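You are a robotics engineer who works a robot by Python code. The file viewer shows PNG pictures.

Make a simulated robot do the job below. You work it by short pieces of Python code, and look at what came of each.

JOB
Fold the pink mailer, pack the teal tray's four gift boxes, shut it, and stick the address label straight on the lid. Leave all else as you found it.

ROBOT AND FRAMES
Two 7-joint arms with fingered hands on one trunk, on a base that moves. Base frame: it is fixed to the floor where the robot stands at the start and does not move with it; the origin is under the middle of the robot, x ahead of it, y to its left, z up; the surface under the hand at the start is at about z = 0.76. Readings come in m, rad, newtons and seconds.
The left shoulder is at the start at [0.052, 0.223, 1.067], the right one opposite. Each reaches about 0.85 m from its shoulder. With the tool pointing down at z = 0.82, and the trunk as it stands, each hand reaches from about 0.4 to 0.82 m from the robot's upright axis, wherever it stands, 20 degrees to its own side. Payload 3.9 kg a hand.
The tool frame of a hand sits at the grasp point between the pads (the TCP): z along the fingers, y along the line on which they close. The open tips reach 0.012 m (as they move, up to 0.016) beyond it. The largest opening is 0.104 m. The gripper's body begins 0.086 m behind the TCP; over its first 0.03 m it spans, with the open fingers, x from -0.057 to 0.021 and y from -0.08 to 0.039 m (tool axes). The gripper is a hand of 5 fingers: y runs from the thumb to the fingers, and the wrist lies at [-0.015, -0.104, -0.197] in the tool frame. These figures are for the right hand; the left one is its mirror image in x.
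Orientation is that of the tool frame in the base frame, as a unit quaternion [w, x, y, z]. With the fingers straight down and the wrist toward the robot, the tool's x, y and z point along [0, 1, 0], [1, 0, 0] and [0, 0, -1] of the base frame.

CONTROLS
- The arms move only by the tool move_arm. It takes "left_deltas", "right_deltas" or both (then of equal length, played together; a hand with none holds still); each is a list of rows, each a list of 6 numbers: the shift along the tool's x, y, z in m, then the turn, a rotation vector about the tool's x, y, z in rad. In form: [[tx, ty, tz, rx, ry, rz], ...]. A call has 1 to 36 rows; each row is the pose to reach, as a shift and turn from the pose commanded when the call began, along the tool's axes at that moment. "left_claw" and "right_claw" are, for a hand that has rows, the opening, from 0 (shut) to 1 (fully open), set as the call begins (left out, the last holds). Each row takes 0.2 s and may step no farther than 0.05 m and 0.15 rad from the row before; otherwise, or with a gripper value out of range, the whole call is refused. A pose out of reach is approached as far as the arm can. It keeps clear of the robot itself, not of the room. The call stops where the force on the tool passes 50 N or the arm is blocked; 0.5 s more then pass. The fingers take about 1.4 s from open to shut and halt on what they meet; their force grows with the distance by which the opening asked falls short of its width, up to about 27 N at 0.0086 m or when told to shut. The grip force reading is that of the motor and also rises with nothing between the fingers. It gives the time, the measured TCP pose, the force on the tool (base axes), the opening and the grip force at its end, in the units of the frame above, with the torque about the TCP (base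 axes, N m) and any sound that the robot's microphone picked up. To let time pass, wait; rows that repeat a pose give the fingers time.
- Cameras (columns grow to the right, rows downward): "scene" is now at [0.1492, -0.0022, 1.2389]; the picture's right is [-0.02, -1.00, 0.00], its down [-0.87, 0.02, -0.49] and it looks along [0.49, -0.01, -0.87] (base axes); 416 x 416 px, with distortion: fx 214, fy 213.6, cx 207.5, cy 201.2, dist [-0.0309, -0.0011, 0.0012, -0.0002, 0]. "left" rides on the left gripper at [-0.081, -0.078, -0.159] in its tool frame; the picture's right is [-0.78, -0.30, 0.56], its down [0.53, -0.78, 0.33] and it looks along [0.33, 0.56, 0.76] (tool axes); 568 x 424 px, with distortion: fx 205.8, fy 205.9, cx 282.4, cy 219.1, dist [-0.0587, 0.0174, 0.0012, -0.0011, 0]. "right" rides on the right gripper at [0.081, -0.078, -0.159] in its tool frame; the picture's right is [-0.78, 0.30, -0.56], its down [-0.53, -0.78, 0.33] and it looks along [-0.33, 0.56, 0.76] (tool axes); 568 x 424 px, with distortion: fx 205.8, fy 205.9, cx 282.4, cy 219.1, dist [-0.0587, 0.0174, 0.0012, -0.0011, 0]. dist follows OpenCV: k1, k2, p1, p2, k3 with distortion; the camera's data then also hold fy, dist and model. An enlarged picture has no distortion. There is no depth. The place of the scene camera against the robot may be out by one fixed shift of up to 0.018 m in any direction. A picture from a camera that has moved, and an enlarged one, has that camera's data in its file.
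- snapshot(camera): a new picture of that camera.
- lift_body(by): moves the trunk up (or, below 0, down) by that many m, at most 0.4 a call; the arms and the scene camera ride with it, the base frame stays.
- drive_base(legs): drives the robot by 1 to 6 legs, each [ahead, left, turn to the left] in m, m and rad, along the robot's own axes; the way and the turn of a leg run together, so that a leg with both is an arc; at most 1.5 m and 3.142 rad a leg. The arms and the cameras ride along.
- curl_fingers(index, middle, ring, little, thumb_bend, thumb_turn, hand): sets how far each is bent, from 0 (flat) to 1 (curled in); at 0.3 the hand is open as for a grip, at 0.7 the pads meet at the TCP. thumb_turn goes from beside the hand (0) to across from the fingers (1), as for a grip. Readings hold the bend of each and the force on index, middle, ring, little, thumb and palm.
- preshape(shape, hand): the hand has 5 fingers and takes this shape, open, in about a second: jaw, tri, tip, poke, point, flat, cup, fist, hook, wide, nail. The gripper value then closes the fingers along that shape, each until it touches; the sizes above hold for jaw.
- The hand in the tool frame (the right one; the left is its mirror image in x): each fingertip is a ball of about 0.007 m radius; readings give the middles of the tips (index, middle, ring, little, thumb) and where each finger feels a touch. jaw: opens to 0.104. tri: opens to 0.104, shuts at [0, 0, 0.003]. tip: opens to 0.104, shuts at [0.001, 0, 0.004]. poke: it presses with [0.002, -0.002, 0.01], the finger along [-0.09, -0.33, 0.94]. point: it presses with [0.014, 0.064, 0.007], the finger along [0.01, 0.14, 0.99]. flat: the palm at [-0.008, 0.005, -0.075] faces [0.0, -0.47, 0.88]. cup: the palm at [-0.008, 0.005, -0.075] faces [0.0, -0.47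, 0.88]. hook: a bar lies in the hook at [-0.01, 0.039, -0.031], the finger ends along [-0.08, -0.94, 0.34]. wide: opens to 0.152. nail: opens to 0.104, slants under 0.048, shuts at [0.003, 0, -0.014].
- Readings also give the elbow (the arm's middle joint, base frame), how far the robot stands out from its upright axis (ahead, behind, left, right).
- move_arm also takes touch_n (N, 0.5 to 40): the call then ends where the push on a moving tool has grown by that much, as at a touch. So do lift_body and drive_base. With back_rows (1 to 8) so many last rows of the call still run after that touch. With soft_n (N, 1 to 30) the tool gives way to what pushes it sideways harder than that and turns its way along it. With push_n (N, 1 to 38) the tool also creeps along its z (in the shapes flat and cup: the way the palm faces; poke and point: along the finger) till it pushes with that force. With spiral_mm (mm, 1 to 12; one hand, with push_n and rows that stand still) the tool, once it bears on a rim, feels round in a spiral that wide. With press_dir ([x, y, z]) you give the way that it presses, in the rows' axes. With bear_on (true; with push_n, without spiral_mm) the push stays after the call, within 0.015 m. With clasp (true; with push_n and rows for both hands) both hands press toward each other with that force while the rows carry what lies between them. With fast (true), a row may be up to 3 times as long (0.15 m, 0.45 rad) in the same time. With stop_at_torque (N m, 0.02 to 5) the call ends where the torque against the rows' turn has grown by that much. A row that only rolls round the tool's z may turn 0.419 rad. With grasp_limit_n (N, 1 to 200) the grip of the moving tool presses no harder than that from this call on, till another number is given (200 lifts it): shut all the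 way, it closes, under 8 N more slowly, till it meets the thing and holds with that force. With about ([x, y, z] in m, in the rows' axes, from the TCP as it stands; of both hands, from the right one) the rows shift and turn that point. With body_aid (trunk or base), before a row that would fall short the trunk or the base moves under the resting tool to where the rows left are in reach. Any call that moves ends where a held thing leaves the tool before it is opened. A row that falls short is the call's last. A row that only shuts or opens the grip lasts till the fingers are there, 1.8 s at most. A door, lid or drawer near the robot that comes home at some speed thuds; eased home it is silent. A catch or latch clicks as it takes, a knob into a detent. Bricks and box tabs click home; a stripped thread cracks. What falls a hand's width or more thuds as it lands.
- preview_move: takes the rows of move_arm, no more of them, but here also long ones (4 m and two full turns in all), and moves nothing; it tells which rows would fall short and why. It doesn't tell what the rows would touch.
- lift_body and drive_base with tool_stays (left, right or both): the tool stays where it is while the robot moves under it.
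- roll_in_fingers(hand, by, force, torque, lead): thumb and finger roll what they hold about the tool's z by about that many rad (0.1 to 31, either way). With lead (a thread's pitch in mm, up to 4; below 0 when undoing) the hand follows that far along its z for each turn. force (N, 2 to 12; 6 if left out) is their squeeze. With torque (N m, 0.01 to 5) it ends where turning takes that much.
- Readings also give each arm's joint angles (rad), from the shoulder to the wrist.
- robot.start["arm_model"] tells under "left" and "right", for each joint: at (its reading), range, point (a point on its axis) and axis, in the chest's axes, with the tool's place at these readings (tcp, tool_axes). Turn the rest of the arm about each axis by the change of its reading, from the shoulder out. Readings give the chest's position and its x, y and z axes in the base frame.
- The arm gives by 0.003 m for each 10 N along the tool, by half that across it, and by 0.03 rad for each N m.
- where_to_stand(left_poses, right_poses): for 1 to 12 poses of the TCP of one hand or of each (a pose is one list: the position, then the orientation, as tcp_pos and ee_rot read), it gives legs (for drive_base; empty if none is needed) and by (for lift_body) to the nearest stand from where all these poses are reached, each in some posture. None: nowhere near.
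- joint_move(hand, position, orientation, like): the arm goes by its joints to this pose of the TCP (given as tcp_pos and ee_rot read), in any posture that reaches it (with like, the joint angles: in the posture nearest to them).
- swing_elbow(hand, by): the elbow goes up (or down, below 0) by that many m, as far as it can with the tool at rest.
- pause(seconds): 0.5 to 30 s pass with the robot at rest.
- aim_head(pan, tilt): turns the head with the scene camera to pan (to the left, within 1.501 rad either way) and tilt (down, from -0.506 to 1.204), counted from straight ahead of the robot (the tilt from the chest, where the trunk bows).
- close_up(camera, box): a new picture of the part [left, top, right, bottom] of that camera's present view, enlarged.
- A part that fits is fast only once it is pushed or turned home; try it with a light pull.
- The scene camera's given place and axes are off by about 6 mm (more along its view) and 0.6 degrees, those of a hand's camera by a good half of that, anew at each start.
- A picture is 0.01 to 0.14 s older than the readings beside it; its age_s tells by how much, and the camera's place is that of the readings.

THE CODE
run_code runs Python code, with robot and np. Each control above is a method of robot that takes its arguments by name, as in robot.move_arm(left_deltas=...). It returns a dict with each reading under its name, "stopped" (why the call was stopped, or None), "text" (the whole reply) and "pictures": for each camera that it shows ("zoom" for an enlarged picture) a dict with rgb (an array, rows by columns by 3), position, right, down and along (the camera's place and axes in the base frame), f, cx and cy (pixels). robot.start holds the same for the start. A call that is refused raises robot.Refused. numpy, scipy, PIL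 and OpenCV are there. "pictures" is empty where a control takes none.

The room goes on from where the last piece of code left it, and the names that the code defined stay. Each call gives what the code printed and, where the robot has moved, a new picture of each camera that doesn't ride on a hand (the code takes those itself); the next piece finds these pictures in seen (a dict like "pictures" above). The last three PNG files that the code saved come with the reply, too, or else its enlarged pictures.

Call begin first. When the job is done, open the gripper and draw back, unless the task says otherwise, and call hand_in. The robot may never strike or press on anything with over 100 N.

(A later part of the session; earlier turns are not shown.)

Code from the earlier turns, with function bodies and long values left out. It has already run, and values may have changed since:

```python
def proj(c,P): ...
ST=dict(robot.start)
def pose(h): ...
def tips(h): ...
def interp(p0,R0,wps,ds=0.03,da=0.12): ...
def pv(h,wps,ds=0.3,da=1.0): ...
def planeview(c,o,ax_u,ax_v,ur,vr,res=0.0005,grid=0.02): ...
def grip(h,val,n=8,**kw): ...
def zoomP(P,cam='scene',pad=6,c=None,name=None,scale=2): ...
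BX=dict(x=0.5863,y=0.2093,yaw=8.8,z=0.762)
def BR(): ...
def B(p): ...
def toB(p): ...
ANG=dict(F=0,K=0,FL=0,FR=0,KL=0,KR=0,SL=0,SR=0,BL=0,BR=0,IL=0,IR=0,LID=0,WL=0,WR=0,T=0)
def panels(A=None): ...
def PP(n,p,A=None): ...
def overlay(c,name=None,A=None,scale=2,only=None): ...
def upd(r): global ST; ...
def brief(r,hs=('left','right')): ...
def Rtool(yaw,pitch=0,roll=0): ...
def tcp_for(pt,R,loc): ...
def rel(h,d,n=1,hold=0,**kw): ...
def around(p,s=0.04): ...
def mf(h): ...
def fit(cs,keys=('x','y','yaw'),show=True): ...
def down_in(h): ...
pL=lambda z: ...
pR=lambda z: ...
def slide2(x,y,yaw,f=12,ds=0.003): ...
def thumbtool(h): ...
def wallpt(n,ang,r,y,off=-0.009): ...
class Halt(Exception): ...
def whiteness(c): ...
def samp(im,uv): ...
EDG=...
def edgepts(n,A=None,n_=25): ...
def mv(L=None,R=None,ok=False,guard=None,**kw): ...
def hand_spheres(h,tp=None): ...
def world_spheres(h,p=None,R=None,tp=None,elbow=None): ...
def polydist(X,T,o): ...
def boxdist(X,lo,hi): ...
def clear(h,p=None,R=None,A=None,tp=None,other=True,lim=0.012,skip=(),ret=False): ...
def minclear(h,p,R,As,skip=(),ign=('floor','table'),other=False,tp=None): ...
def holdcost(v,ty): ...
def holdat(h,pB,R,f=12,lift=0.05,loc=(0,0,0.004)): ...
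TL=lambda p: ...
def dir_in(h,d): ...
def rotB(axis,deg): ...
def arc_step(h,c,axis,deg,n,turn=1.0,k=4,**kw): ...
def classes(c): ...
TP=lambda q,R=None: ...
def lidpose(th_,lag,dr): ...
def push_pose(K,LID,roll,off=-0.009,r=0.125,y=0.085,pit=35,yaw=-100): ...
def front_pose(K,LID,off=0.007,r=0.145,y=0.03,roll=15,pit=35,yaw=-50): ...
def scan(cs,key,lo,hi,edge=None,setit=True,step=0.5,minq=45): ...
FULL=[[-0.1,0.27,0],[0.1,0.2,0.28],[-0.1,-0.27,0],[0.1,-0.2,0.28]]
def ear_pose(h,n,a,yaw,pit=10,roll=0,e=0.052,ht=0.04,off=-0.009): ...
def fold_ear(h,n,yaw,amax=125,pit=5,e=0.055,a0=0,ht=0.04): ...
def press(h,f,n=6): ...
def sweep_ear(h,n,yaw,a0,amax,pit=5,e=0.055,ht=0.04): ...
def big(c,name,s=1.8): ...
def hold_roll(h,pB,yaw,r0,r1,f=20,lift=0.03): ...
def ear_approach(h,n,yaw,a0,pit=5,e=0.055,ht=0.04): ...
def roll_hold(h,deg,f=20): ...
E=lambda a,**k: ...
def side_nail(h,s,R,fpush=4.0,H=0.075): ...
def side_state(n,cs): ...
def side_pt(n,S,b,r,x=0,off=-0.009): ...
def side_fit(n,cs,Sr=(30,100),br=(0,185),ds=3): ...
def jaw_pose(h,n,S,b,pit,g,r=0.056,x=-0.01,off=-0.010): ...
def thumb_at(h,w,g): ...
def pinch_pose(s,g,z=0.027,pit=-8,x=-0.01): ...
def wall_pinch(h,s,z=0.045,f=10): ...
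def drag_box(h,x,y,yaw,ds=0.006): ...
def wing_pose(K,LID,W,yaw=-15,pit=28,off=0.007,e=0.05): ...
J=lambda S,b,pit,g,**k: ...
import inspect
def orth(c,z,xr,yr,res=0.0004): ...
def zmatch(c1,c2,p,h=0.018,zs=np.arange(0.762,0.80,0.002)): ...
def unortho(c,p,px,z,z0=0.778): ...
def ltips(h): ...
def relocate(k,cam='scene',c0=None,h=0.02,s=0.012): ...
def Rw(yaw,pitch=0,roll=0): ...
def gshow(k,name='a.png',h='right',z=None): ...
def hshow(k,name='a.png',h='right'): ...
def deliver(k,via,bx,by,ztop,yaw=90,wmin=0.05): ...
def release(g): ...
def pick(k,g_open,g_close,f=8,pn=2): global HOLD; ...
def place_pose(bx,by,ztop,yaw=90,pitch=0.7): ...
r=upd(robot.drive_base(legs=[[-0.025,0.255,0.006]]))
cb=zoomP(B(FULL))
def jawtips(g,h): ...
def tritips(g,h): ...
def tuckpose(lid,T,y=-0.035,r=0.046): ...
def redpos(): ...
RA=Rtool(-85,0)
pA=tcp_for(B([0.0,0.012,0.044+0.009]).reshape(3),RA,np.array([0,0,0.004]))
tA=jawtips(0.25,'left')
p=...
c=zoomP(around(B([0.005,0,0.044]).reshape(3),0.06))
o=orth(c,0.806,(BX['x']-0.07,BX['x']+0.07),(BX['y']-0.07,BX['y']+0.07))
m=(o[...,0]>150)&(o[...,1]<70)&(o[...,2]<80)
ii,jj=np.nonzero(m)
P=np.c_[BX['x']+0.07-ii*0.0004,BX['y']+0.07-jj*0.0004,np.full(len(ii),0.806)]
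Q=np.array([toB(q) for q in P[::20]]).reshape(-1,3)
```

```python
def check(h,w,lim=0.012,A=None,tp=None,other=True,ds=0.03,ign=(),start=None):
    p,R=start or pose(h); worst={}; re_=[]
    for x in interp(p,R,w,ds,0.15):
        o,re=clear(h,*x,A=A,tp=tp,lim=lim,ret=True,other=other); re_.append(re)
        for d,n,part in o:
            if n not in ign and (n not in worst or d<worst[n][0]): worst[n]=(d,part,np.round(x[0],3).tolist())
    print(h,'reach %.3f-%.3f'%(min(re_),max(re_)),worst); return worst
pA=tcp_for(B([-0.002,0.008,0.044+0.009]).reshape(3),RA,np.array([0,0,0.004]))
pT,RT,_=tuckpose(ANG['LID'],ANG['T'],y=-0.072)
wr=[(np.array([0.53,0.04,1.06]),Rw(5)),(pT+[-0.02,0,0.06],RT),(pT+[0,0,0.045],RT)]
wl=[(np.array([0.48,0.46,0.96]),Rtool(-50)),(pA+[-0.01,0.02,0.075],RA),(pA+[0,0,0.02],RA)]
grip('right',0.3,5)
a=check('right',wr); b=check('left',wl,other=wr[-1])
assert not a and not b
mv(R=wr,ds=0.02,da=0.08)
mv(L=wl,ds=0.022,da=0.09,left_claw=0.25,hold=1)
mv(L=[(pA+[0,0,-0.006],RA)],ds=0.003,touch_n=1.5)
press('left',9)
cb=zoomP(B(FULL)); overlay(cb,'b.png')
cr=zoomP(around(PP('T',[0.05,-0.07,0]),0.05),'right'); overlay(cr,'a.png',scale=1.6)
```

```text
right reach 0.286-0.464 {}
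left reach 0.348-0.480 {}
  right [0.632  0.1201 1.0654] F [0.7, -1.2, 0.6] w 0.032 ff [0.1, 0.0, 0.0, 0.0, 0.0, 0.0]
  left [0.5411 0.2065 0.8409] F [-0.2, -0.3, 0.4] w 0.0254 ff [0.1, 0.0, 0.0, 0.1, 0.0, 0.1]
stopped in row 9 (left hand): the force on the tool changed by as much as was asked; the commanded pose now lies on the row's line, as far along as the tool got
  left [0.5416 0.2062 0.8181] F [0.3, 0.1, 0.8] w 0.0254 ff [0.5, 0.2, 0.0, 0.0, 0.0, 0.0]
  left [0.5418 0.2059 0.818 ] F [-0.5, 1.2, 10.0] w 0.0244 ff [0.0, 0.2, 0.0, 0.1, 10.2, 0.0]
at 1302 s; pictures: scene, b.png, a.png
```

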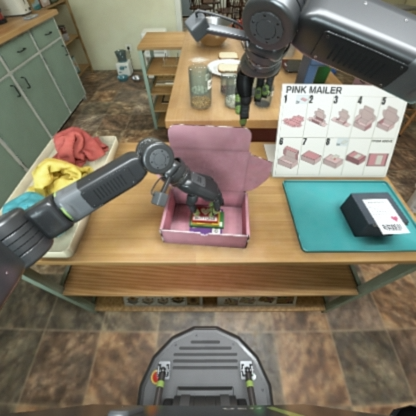

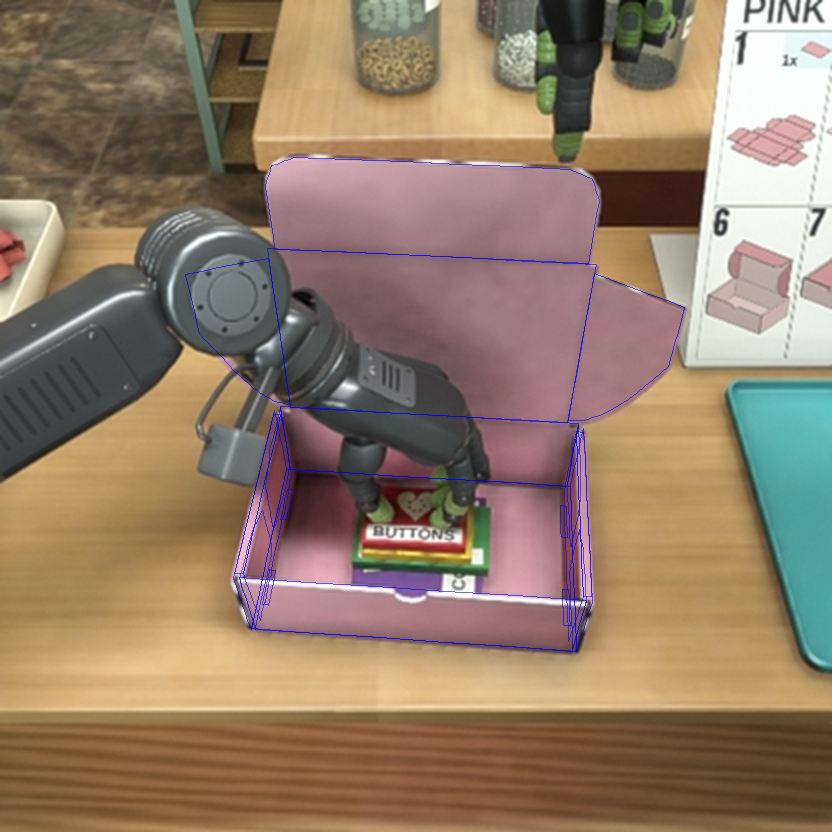

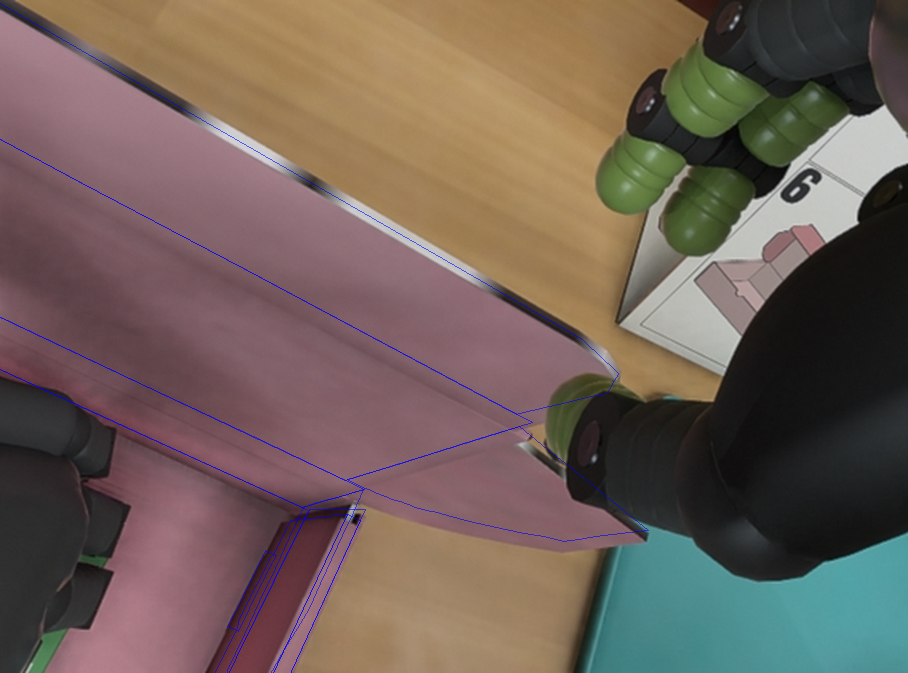

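```python
mv(R=[(pT,RT)],ds=0.006,guard=3,hold=1)
grip('right',0.0,8,grasp_limit_n=16); brief(ST,['right']); print(np.round([toB(t) for t in tips('right')],4).tolist())
def tuckto(seq,guard=12):
    w=[tuckpose(l,T,y=-0.072)[:2] for l,T in seq]
    r=mv(R=w,ds=0.004,da=0.035,hold=3,guard=guard); print(ST['right_mean force'],ST['right_wrist_torque'],ST['left_wrist_force'])
    ANG.update(LID=seq[-1][0],T=seq[-1][1])
tuckto([(1,10),(1,18),(0,26)])
tuckto([(-2,36),(-5,46)])
cb=zoomP(B(FULL)); overlay(cb,'b.png')
cr=zoomP(around(PP('T',[0.02,-0.07,0]),0.07),'right'); overlay(cr,'a.png',scale=1.6)
```

```text
right [0.6319 0.1194 1.0218] F [0.1, -0.1, 0.0] w 0.032 ff [0.0, 0.0, 0.0, 0.0, 0.0, 0.1]
  right [0.6319 0.1189 1.0217] F [0.8, -1.6, 0.1] w 0.0 ff [5.0, 10.7, 0.0, 0.0, 15.5, 0.0]
[[0.0998, -0.0634, 0.2555], [0.099, -0.0788, 0.2563], [0.0923, -0.0973, 0.3252], [0.0916, -0.1092, 0.3302], [0.0866, -0.0711, 0.2565]]
  right [0.6102 0.1208 1.0205] F [0.7, -2.2, 8.3] w 0.0 ff [7.0, 10.5, 0.0, 0.0, 17.4, 0.1]
[-0.24, -1.96, 7.88] [-0.02, 0.07, 0.02] [-0.5, 1.0, 7.4]
  right [0.6117 0.1237 1.0144] F [-0.6, 0.1, 15.7] w 0.0006 ff [11.3, 13.6, 0.0, 0.0, 21.9, 0.1]
[-0.11, -0.36, 16.1] [0.0, 0.02, 0.09] [0.4, -1.1, 9.8]
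at 1315 s; pictures: scene, b.png, a.png
```

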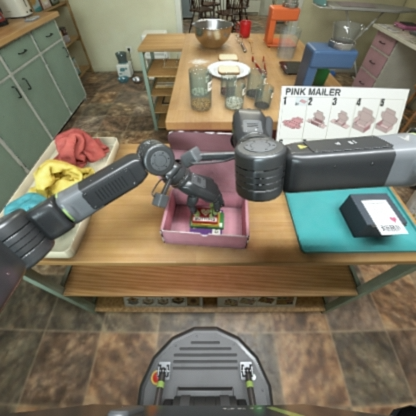

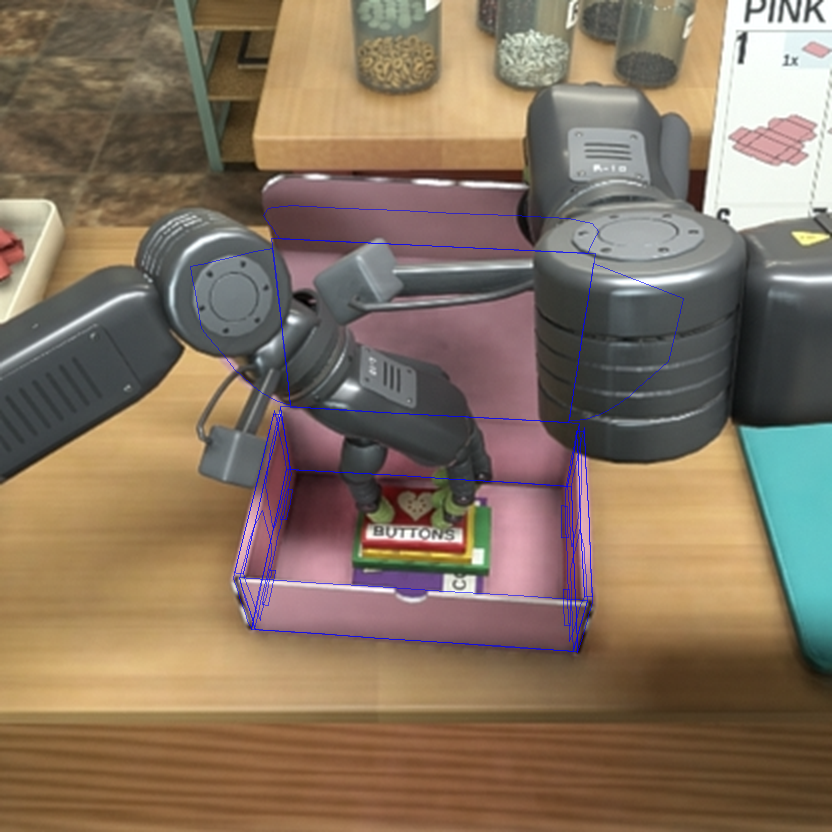

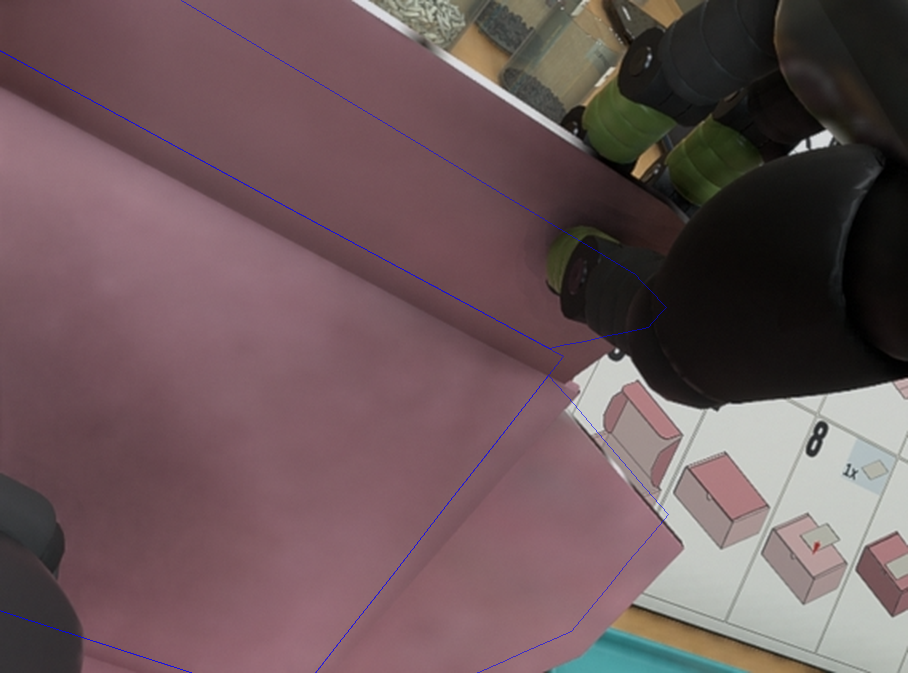

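```python
r=upd(robot.pause(seconds=1)); print(ST['right_mean force'],ST['right_wrist_torque'],ST['right_finger forces'],ST.get('right_touch'))
print(np.round([toB(t) for t in tips('right')],4).tolist())
def scan2(cs,edge,k1,r1,k2,r2,top=3):
    out=[]; ws=[whiteness(c) for c in cs]
    for a in r1:
        for b in r2:
            s=0
            for c,w in zip(cs,ws):
                v,ok=samp(w,proj(c,edgepts(edge,{k1:a,k2:b})))
                if ok.sum()>8: s+=np.mean(np.sort(v[ok])[len(v[ok])//3:])
            out.append((round(float(s),1),float(a),float(b)))
    out.sort(reverse=True); print(out[:top]); return out[0]
cb=zoomP(B(FULL)); cr=zoomP(around(PP('T',[0.02,-0.04,0]),0.09),'right')
scan2([cb,cr],'T','LID',np.arange(-10,20,0.5),'T',np.arange(0,50,1.0),6)
fit([cb],keys=('LID','T','K')); overlay(cb,'b.png'); overlay(cr,'a.png',scale=1.6)
```

```text
[-0.44, -0.65, 15.2] [0.06, 0.02, -0.01] [11.9, 10.8, 0.0, 0.1, 20.0, 0.1] [[0.0089, 0.0049, 0.0035], [-0.011, 0.0041, 0.0039], None, None, [-0.0011, 0.0025, 0.0034]]
[[0.0844, -0.0608, 0.2542], [0.0843, -0.0811, 0.2517], [0.0319, -0.0945, 0.3029], [0.0281, -0.1064, 0.3051], [0.0727, -0.0704, 0.249]]
[(302.1, 6.0, 2.0), (301.2, 5.0, 5.0), (299.6, 6.5, 1.0), (299.0, 5.5, 4.0), (297.4, 4.0, 8.0), (294.5, 3.5, 9.0)]
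fit {'LID': 16.4371, 'T': 26.3216, 'K': 67.4072} cost 638
at 1316 s; pictures: scene, b.png, a.png
```

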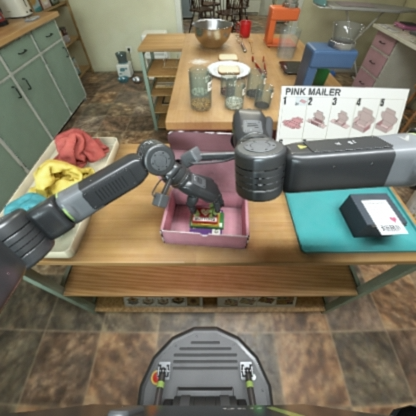

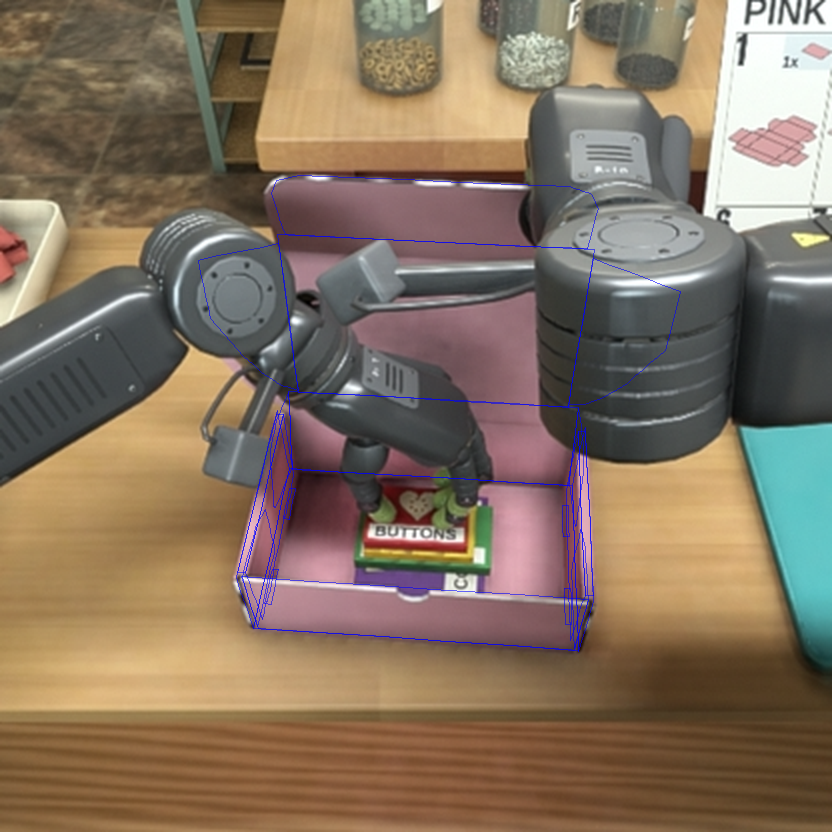

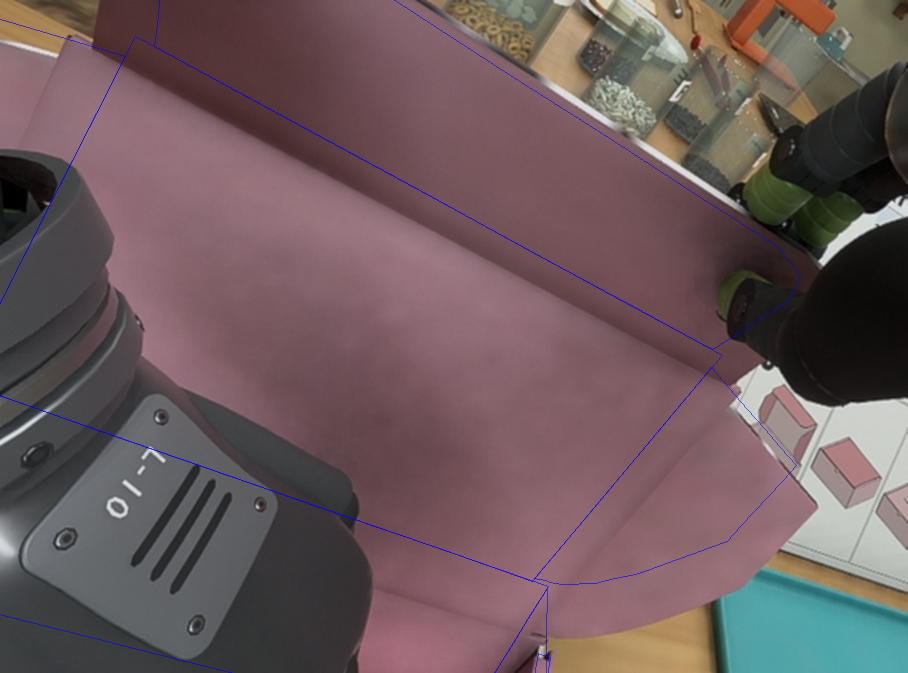

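```python
ANG.update(K=84.4,LID=5,T=5)
rel('right',[0,0,0.0042],n=3,hold=3); print(ST['right_mean force'])
def pitch_of(h='right'):
    R=BR().T@pose(h)[1]; return np.degrees(np.arctan2(R[0,2],-R[2,2]))
def pinchB(h='right'):
    t=tips(h); return toB((t[4]+(t[0]+t[1])/2)/2).reshape(3)
def pinch_move(dB,pitch,guard=10):
    p,R=pose('right'); t=tips('right'); c=(t[4]+(t[0]+t[1])/2)/2; loc=R.T@(c-p); p0=pitch_of(); w=[]
    for f in (0.33,0.66,1):
        Rn=Rtool(0,p0+(pitch-p0)*f); w.append((c+BR()@np.array(dB)*f-Rn@loc,Rn))
    r=mv(R=w,ds=0.004,da=0.03,hold=3,guard=guard); print(ST['right_mean force'],ST['right_wrist_torque'],'pitch %.0f'%pitch_of(),np.round(pinchB(),4))
def tlook():
    global cb,cr
    cb=zoomP(B(FULL)); cr=zoomP(around(PP('T',[0.02,-0.04,0]),0.09),'right')
    s,a,b=scan2([cb,cr],'T','LID',np.arange(ANG['LID']-14,ANG['LID']+14,0.7),'T',np.arange(max(ANG['T']-20,-5),ANG['T']+50,1.5),4); ANG.update(LID=a,T=b)
    overlay(cb,'b.png'); overlay(cr,'a.png',scale=1.6)
print(pitch_of(),pinchB())
pinch_move([-0.002,0,0],48); pinch_move([-0.002,0,-0.001],58)
tlook()
```

```text
[-1.0, -1.77, 10.07]
35.504344073580796 [ 0.0792 -0.0707  0.2518]
  right [0.6091 0.1229 1.011 ] F [-1.9, -0.7, 7.3] w 0.0001 ff [12.2, 10.7, 0.0, 0.0, 21.8, 0.1]
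[-1.1, -0.93, 6.83] [0.09, 0.15, -0.01] pitch 48 [ 0.0763 -0.0696  0.248 ]
  right [0.6075 0.121  1.008 ] F [-1.2, -1.3, 2.9] w 0.0001 ff [12.2, 10.5, 0.0, 0.0, 22.7, 0.1]
[-1.67, -1.33, 3.39] [0.07, 0.2, 0.0] pitch 58 [ 0.0741 -0.0718  0.2452]
[(322.1, -2.000000000000007, 38.5), (301.6, -1.3000000000000078, 37.0), (297.6, -1.3000000000000078, 38.5), (295.2, -0.6000000000000085, 37.0)]
at 1322 s; pictures: scene, b.png, a.png
```

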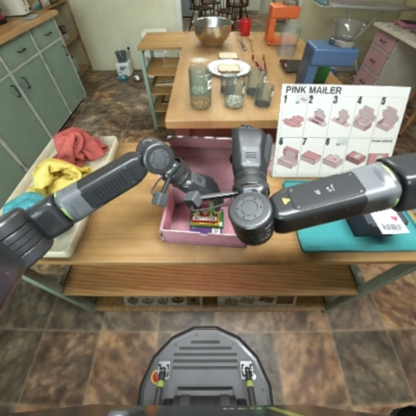

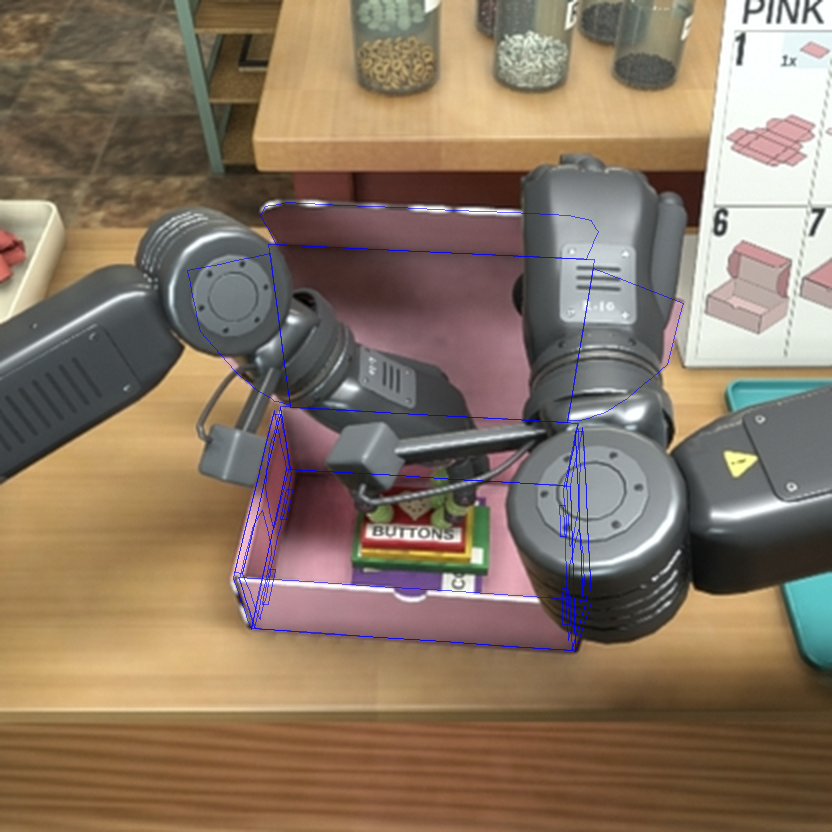

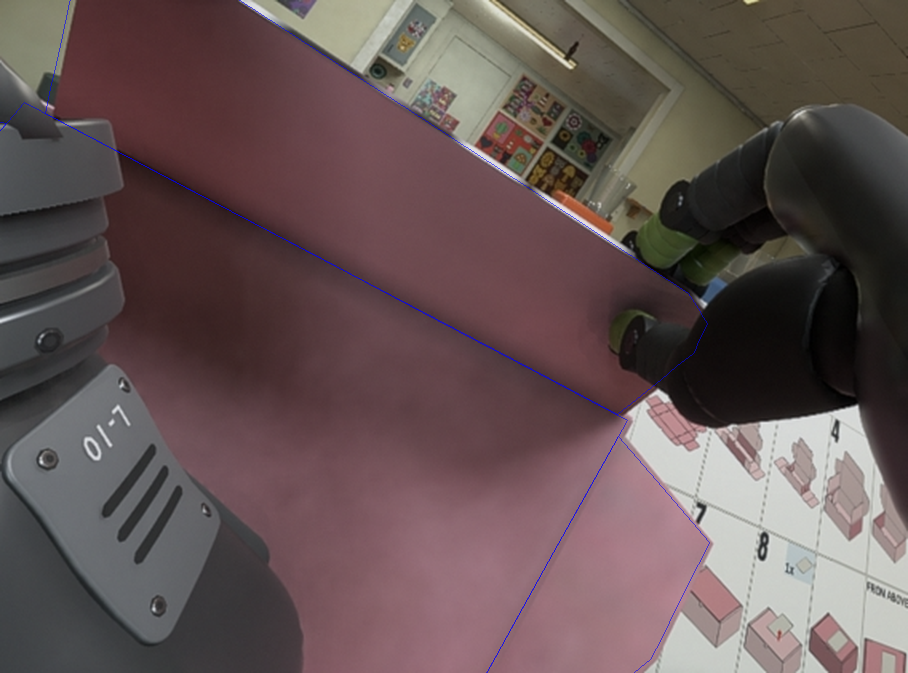

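```python
def tpt(lid,T,r=0.043): return toB(PP('T',[r,-0.072,0],dict(LID=lid,T=T))).reshape(3)
print(tpt(ANG['LID'],ANG['T']),pinchB())
def tstep(lid,T,pitch):
    d=tpt(lid,T)-tpt(ANG['LID'],ANG['T']); pinch_move(d,pitch,guard=8); ANG.update(LID=lid,T=T); clear('right',lim=0.03)
tstep(-6,52,63); tstep(-9,65,68); tstep(-12,78,73)
tlook()
```

```text
[ 0.0756 -0.072   0.2443] [ 0.0741 -0.0718  0.2452]
  right [0.6123 0.1218 1.003 ] F [-0.6, 0.2, 5.6] w 0.0001 ff [11.9, 11.1, 0.1, 0.1, 20.8, 0.0]
[-1.32, -0.9, 5.0] [0.02, 0.12, -0.01] pitch 63 [ 0.0784 -0.0705  0.2404]
right reach 0.349 [(-3, 'T', 'tip0'), (23, 'other:cam', 'cam')]
  right [0.6127 0.1207 0.9968] F [-1.2, -0.6, 6.6] w 0.0001 ff [10.3, 12.0, 0.0, 0.1, 18.0, 0.1]
[-0.92, -0.26, 7.07] [0.0, 0.02, 0.0] pitch 68 [ 0.0791 -0.0717  0.2343]
right reach 0.359 [(-2, 'T', 'tip0'), (20, 'other:cam', 'cam')]
  right [0.6157 0.1233 0.9895] F [-1.3, 0.2, 5.8] w 0.0001 ff [9.6, 10.7, 0.0, 0.1, 16.0, 0.1]
[-0.83, -0.69, 6.22] [0.0, 0.01, 0.02] pitch 73 [ 0.0819 -0.069   0.2278]
right reach 0.378 [(-4, 'T', 'tip4'), (18, 'other:cam', 'cam')]
[(302.5, -11.300000000000015, 74.5), (291.3, -12.000000000000014, 74.5), (273.5, -12.000000000000014, 73.0), (270.1, -12.700000000000014, 73.0)]
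at 1328 s; pictures: scene, b.png, a.png
```

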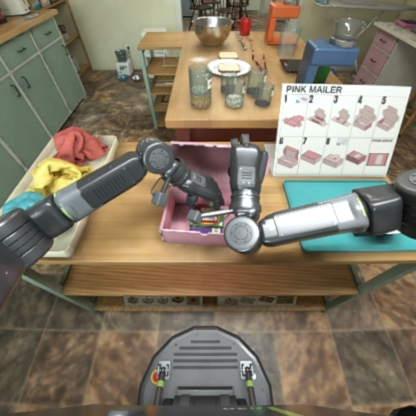

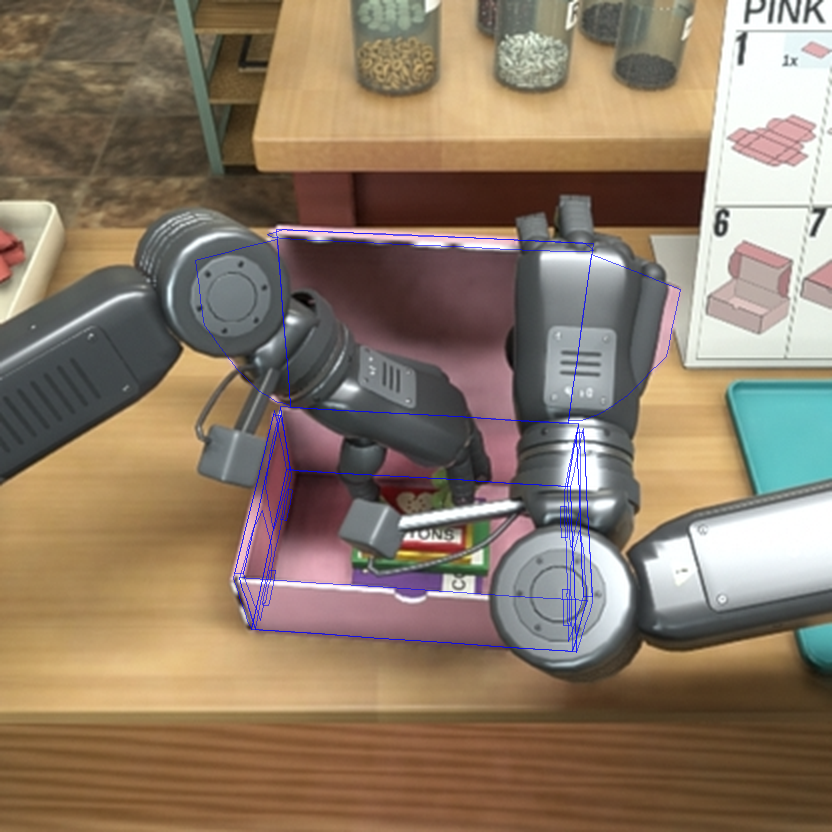

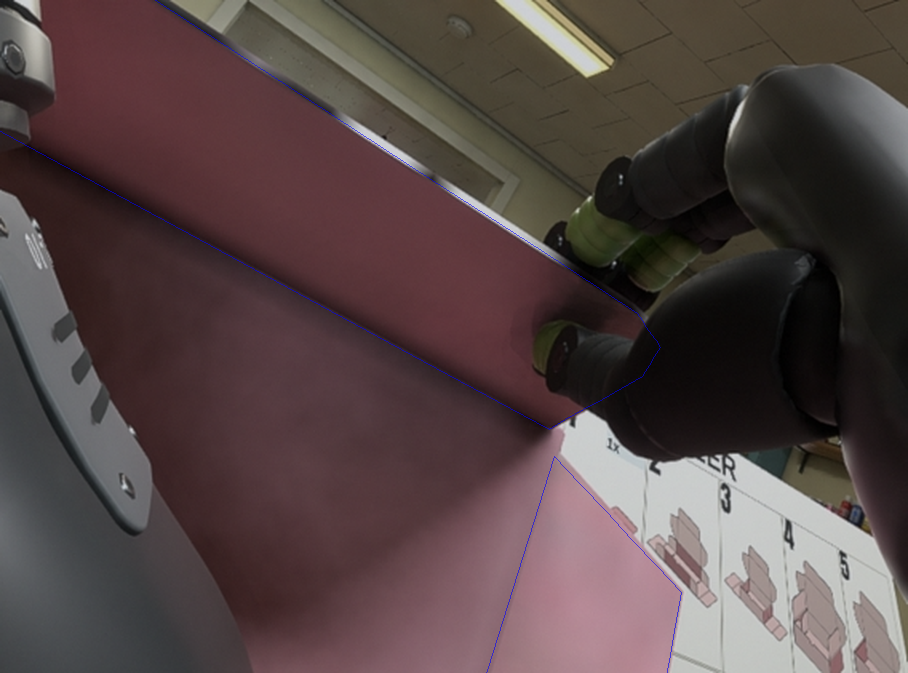

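```python
tstep(-13,92,76)
tlook()
print(ANG['LID'],ANG['T'])
tstep(-8,75,68); tstep(-4,60,60)
```

```text
right [0.6163 0.1213 0.9748] F [-1.6, -0.1, 5.0] w 0.0001 ff [7.0, 12.3, 0.0, 0.0, 14.7, 0.0]
[-1.04, 0.64, 5.16] [-0.04, -0.02, 0.03] pitch 76 [ 0.0822 -0.0711  0.212 ]
right reach 0.393 [(-5, 'T', 'tip1'), (28, 'other:cam', 'cam')]
[(282.8, -14.400000000000013, 93.0), (280.4, -15.100000000000012, 93.0), (276.7, -15.800000000000011, 93.0), (270.0, -17.90000000000001, 91.5)]
-14.400000000000013 93.0
  right [0.6036 0.1212 0.9862] F [-0.9, -0.3, 2.4] w 0.0001 ff [6.4, 11.5, 0.1, 0.1, 15.7, 0.0]
[-1.21, -0.53, 2.61] [-0.01, 0.0, 0.05] pitch 68 [ 0.0698 -0.0709  0.2228]
right reach 0.358 [(-7, 'T', 'tip0'), (20, 'other:cam', 'cam')]
  right [0.5998 0.1236 0.9945] F [0.7, 2.3, 0.6] w 0.0001 ff [5.3, 10.0, 0.0, 0.0, 14.6, 0.0]
[-0.23, 0.13, 0.66] [-0.03, 0.02, 0.02] pitch 60 [ 0.0653 -0.0701  0.2314]
right reach 0.336 [(-7, 'T', 'tip0'), (27, 'other:cam', 'cam')]
at 1335 s; pictures: scene, b.png, a.png
```

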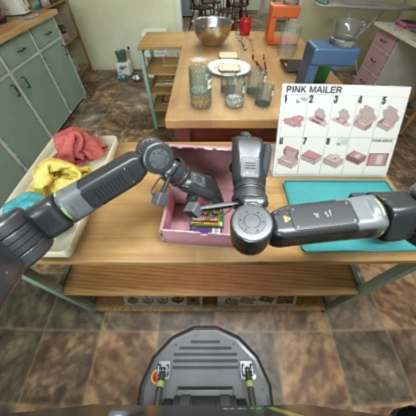

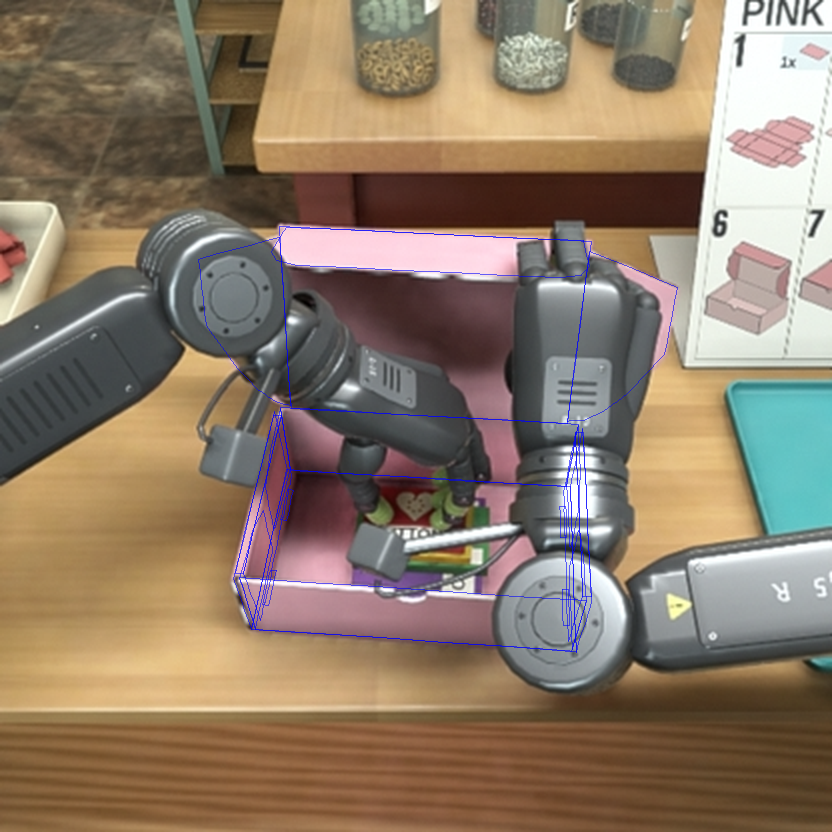

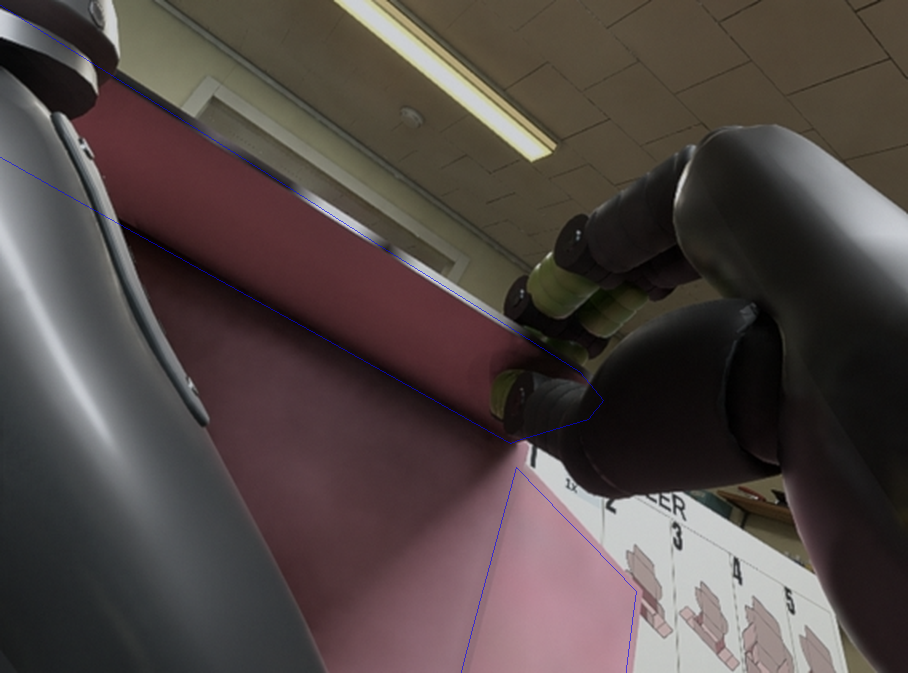

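```python
grip('right',0.3,5)
p,R=pose('right'); d=-R[:,2]
w=[(p+d*0.04+[0,-0.01,0.003],R),(p+d*0.05+[0,-0.07,0.02],R)]
check('right',w,lim=0.015)
mv(R=w,ds=0.008,guard=4)
tlook()
```

```text
right reach 0.259-0.317 {'T': (8, 'tip0', [0.584, 0.118, 1.006])}
  right [0.5572 0.056  1.0395] F [0.0, 0.8, 0.2] w 0.0314 ff [0.1, 0.1, 0.0, 0.0, 0.1, 0.1]
[(324.3, -1.200000000000017, 61.0), (321.4, -1.9000000000000163, 62.5), (319.7, 0.19999999999998153, 59.5), (317.8, -0.5000000000000178, 61.0)]
at 1342 s; pictures: scene, b.png, a.png
```

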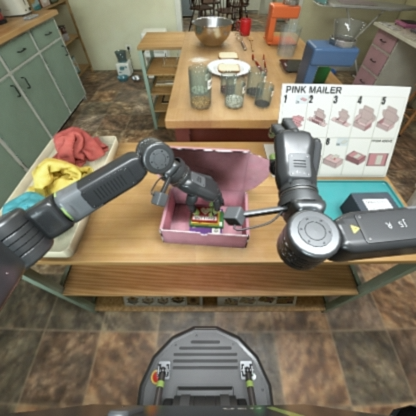

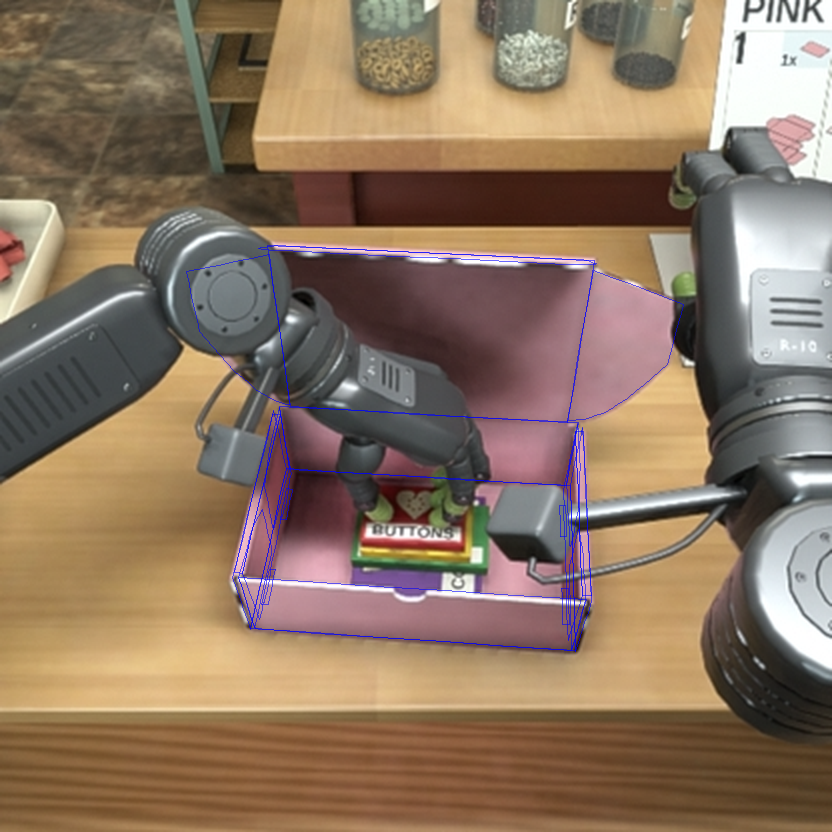

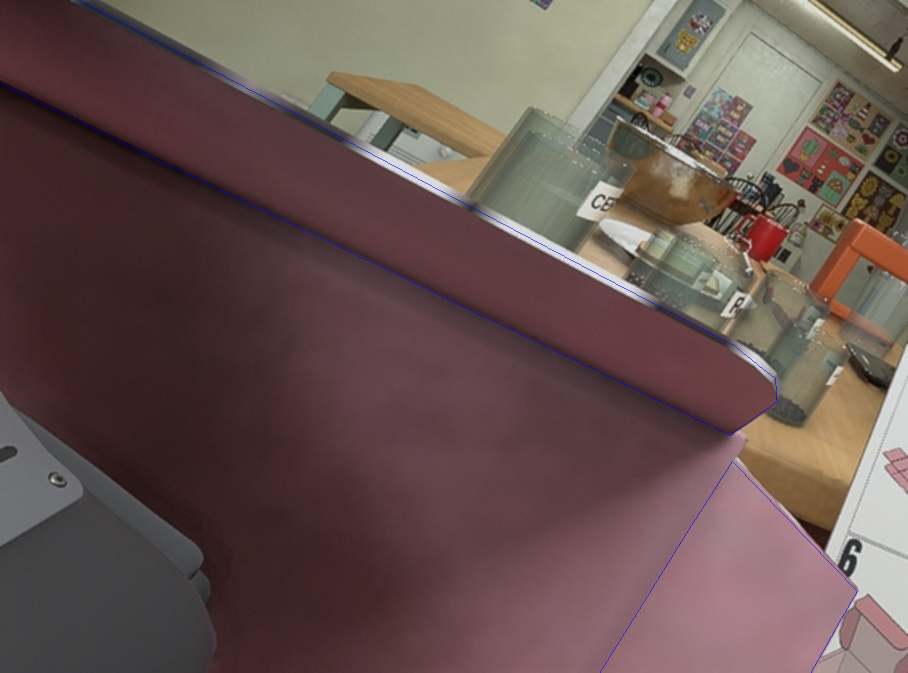

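```python
print(EDG)
def wingpose(h,W,lid,e=0.038,r=0.06,gap=0.0,Rh=None,loc=None):
    s=1 if h=='left' else -1; n='WL' if s>0 else 'WR'; A={n:W,'LID':lid}
    Rh=Rtool(0,0,-s*60) if Rh is None else Rh
    loc=np.array(ST[h+'_fingertips'][0]) if loc is None else loc
    return tcp_for(PP(n,[e,-s*r,-0.0095-gap],A),Rh,loc),Rh,A
t5=tritips(0.5,'right')
for W,lid,gap in ((2,-1,0.012),(20,8,0),(35,14,0),(60,12,0),(80,6,0),(92,2,0)):
    p,R,A=wingpose('right',W,lid,gap=gap,loc=t5[0]); print(W,np.round(p,3),end=' '); clear('right',p,R,A,tp=t5,lim=0.025)
p1,R1,_=wingpose('right',2,-1,gap=0.012,loc=t5[0])
wr=[(np.array([0.60,-0.03,1.02]),Rtool(0,40,15)),(p1+[0,-0.07,0.05],R1),(p1,R1)]
check('right',wr,tp=t5,lim=0.03); pv('right',wr+[wingpose('right',92,2,loc=t5[0])[:2]])
for lid in (0,5,10,15): clear('left',A=dict(LID=lid),lim=0.03,other=False)
```

```text
{'F': [((0.07, -0.11), (0.07, -0.015)), ((0.07, 0.015), (0.07, 0.11))], 'FL': [((0, 0.069), (0.042, 0.066)), ((0.042, 0.066), (0.067, 0.053))], 'KR': [((0, 0.069), (0.042, 0.066)), ((0.042, 0.066), (0.067, 0.053))], 'FR': [((0, -0.069), (0.042, -0.066)), ((0.042, -0.066), (0.067, -0.053))], 'KL': [((0, -0.069), (0.042, -0.066)), ((0.042, -0.066), (0.067, -0.053))], 'T': [((0.065, -0.08), (0.065, 0.08))], 'IL': [((0.07, -0.066), (0.07, 0.066))], 'IR': [((0.07, -0.066), (0.07, 0.066))], 'WL': [((0.012, -0.004), (0.025, -0.012)), ((0.025, -0.012), (0.04, -0.028)), ((0.04, -0.028), (0.0615, -0.061)), ((0.0615, -0.061), (0.0615, -0.111))], 'WR': [((0.012, 0.004), (0.025, 0.012)), ((0.025, 0.012), (0.04, 0.028)), ((0.04, 0.028), (0.0615, 0.061)), ((0.0615, 0.061), (0.0615, 0.111))], 'IRs': None}
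2 [0.604 0.041 0.884] right reach 0.432 [(13, 'WR', 'tip0')]
20 [0.57  0.044 0.887] right reach 0.401 [(1, 'WR', 'tip0')]
35 [0.555 0.047 0.884] right reach 0.388 [(1, 'WR', 'tip0')]
60 [0.543 0.057 0.883] right reach 0.376 [(1, 'WR', 'tip0')]
80 [0.543 0.069 0.887] right reach 0.371 [(0, 'WR', 'tip0')]
92 [0.545 0.076 0.889] right reach 0.370 [(0, 'WR', 'tip0')]
right reach 0.257-0.439 {'WR': (12, 'tip0', [0.604, 0.041, 0.884])}
right every row is in reach
left reach 0.485 [(-14, 'T', 'wrist'), (27, 'K', 'tip3'), (27, 'LID', 'f3')]
left reach 0.485 [(-24, 'T', 'wrist'), (24, 'LID', 'palm'), (27, 'K', 'tip3')]
left reach 0.485 [(-32, 'T', 'flange'), (16, 'LID', 'palm'), (24, 'WL', 'wrist'), (27, 'K', 'tip3')]
left reach 0.485 [(-39, 'T', 'flange'), (7, 'LID', 'flange'), (16, 'WL', 'wrist'), (27, 'K', 'tip3')]
at 1342 s; pictures: scene
```

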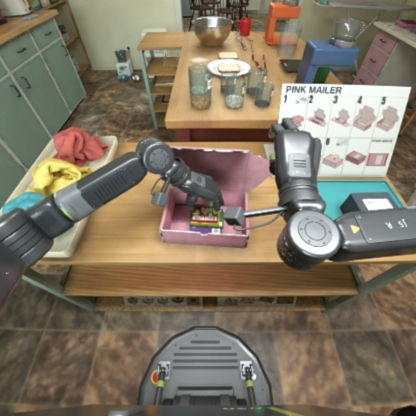

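```python
mv(R=wr[:2],ds=0.015,da=0.07,right_claw=0.5)
mv(R=wr[2:],ds=0.006,guard=3,hold=1)
press('left',12)
def wlook(h,key=None,fitlid=True):
    global cb,cr
    key=key or ('WR' if h=='right' else 'WL'); s=1 if key=='WL' else -1
    cb=zoomP(B(FULL)); cr=zoomP(around(PP('LID',[0.06,s*0.11,0.02]),0.085),h)
    ws=[whiteness(c) for c in (cb,cr)]
    if fitlid:
        s_,a,b=scan2([cb],'T','LID',np.arange(ANG['LID']-15,ANG['LID']+20,0.5),'T',[ANG['T']],2); ANG['LID']=a
    overlay(cb,'b.png'); overlay(cr,'a.png',scale=1.6)
def wingto(h,seq,guard=7,**kw):
    w=[wingpose(h,W,l,**kw)[:2] for W,l in seq]; key='R' if h=='right' else 'L'
    r=mv(**{key:w},ds=0.003,hold=3,guard=guard); print(ST[h+'_mean force'],ST[('left' if h=='right' else 'right')+'_wrist_force'])
    ANG.update({'W'+key:seq[-1][0],'LID':seq[-1][1]})
wingto('right',[(10,1),(25,4)])
wingto('right',[(38,6),(50,6)])
wlook('right')
```

```text
right [ 0.6057 -0.0315  0.9346] F [0.1, 0.7, 0.2] w 0.0497 ff [0.1, 0.1, 0.0, 0.1, 0.0, 0.0]
  right [0.603  0.0427 0.8844] F [0.1, 0.2, -0.4] w 0.0497 ff [0.1, 0.0, 0.0, 0.0, 0.0, 0.0]
  left [0.5429 0.2036 0.8188] F [-0.6, 0.0, 10.6] w 0.0289 ff [2.3, 1.5, 0.1, 0.0, 6.6, 0.0]
  right [0.5721 0.0446 0.8874] F [3.3, 0.6, 0.0] w 0.0515 ff [2.9, 0.0, 0.1, 0.0, 0.1, 0.1]
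[3.15, 0.09, 0.16] [-1.0, 0.6, 12.0]
  right [0.5554 0.0505 0.8855] F [2.2, -1.2, 1.9] w 0.0516 ff [2.9, 0.0, 0.0, 0.0, 0.0, 0.0]
[2.98, -1.68, 1.24] [0.3, 0.0, 11.6]
[(155.8, -2.0, 61.0), (127.5, -1.5, 61.0)]
at 1358 s; pictures: scene, b.png, a.png
```

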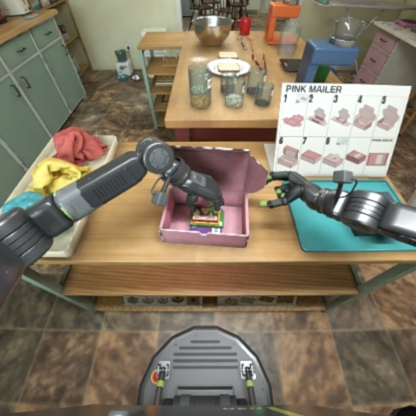

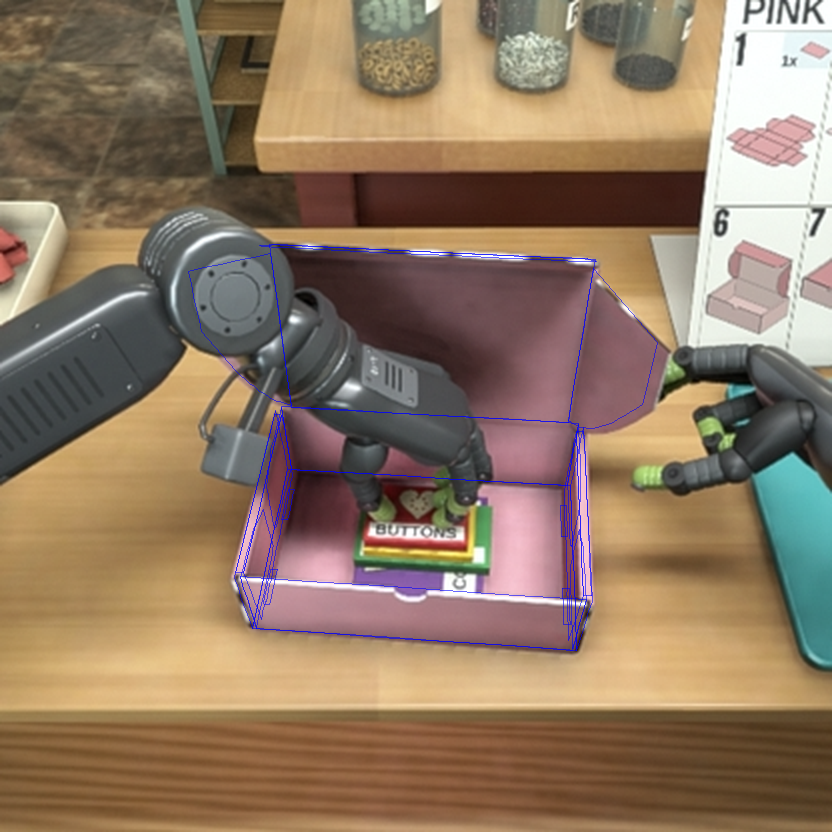

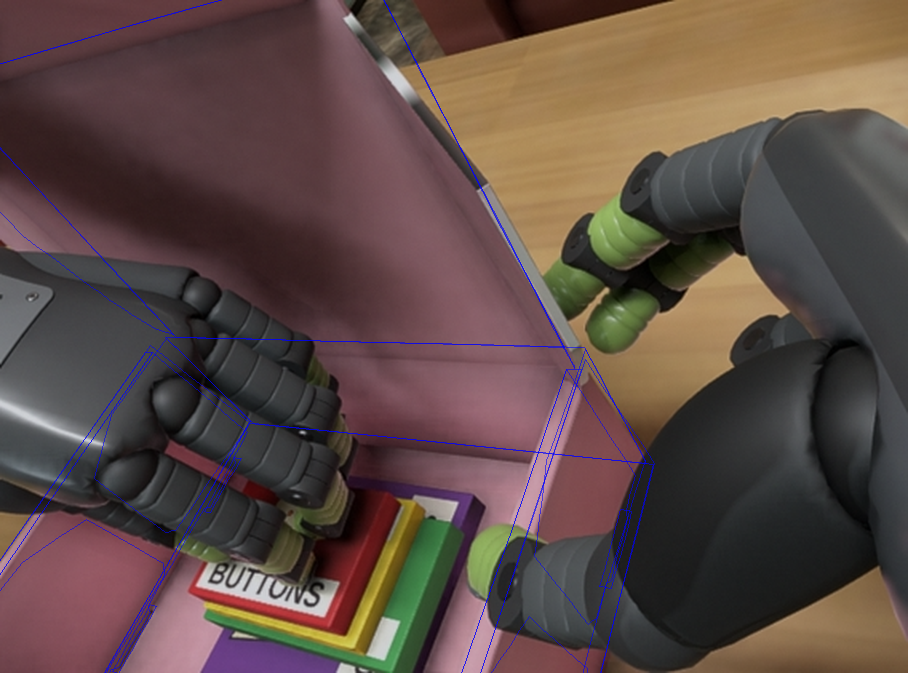

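```python
wingto('right',[(56,9),(66,9)],e=0.04)
wingto('right',[(76,7),(85,5)],e=0.04)
wlook('right',fitlid=False)
```

```text
right [0.5419 0.0597 0.8825] F [1.1, -1.8, -0.3] w 0.0509 ff [2.6, 0.0, 0.0, 0.1, 0.0, 0.0]
[1.81, -2.32, -0.06] [-0.2, -0.1, 11.3]
  right [0.5422 0.0708 0.8848] F [-1.5, -2.2, -0.7] w 0.0518 ff [2.4, 0.0, 0.0, 0.0, 0.0, 0.0]
[-0.94, -2.68, -0.28] [-0.1, 0.0, 12.9]
at 1363 s; pictures: scene, b.png, a.png
```

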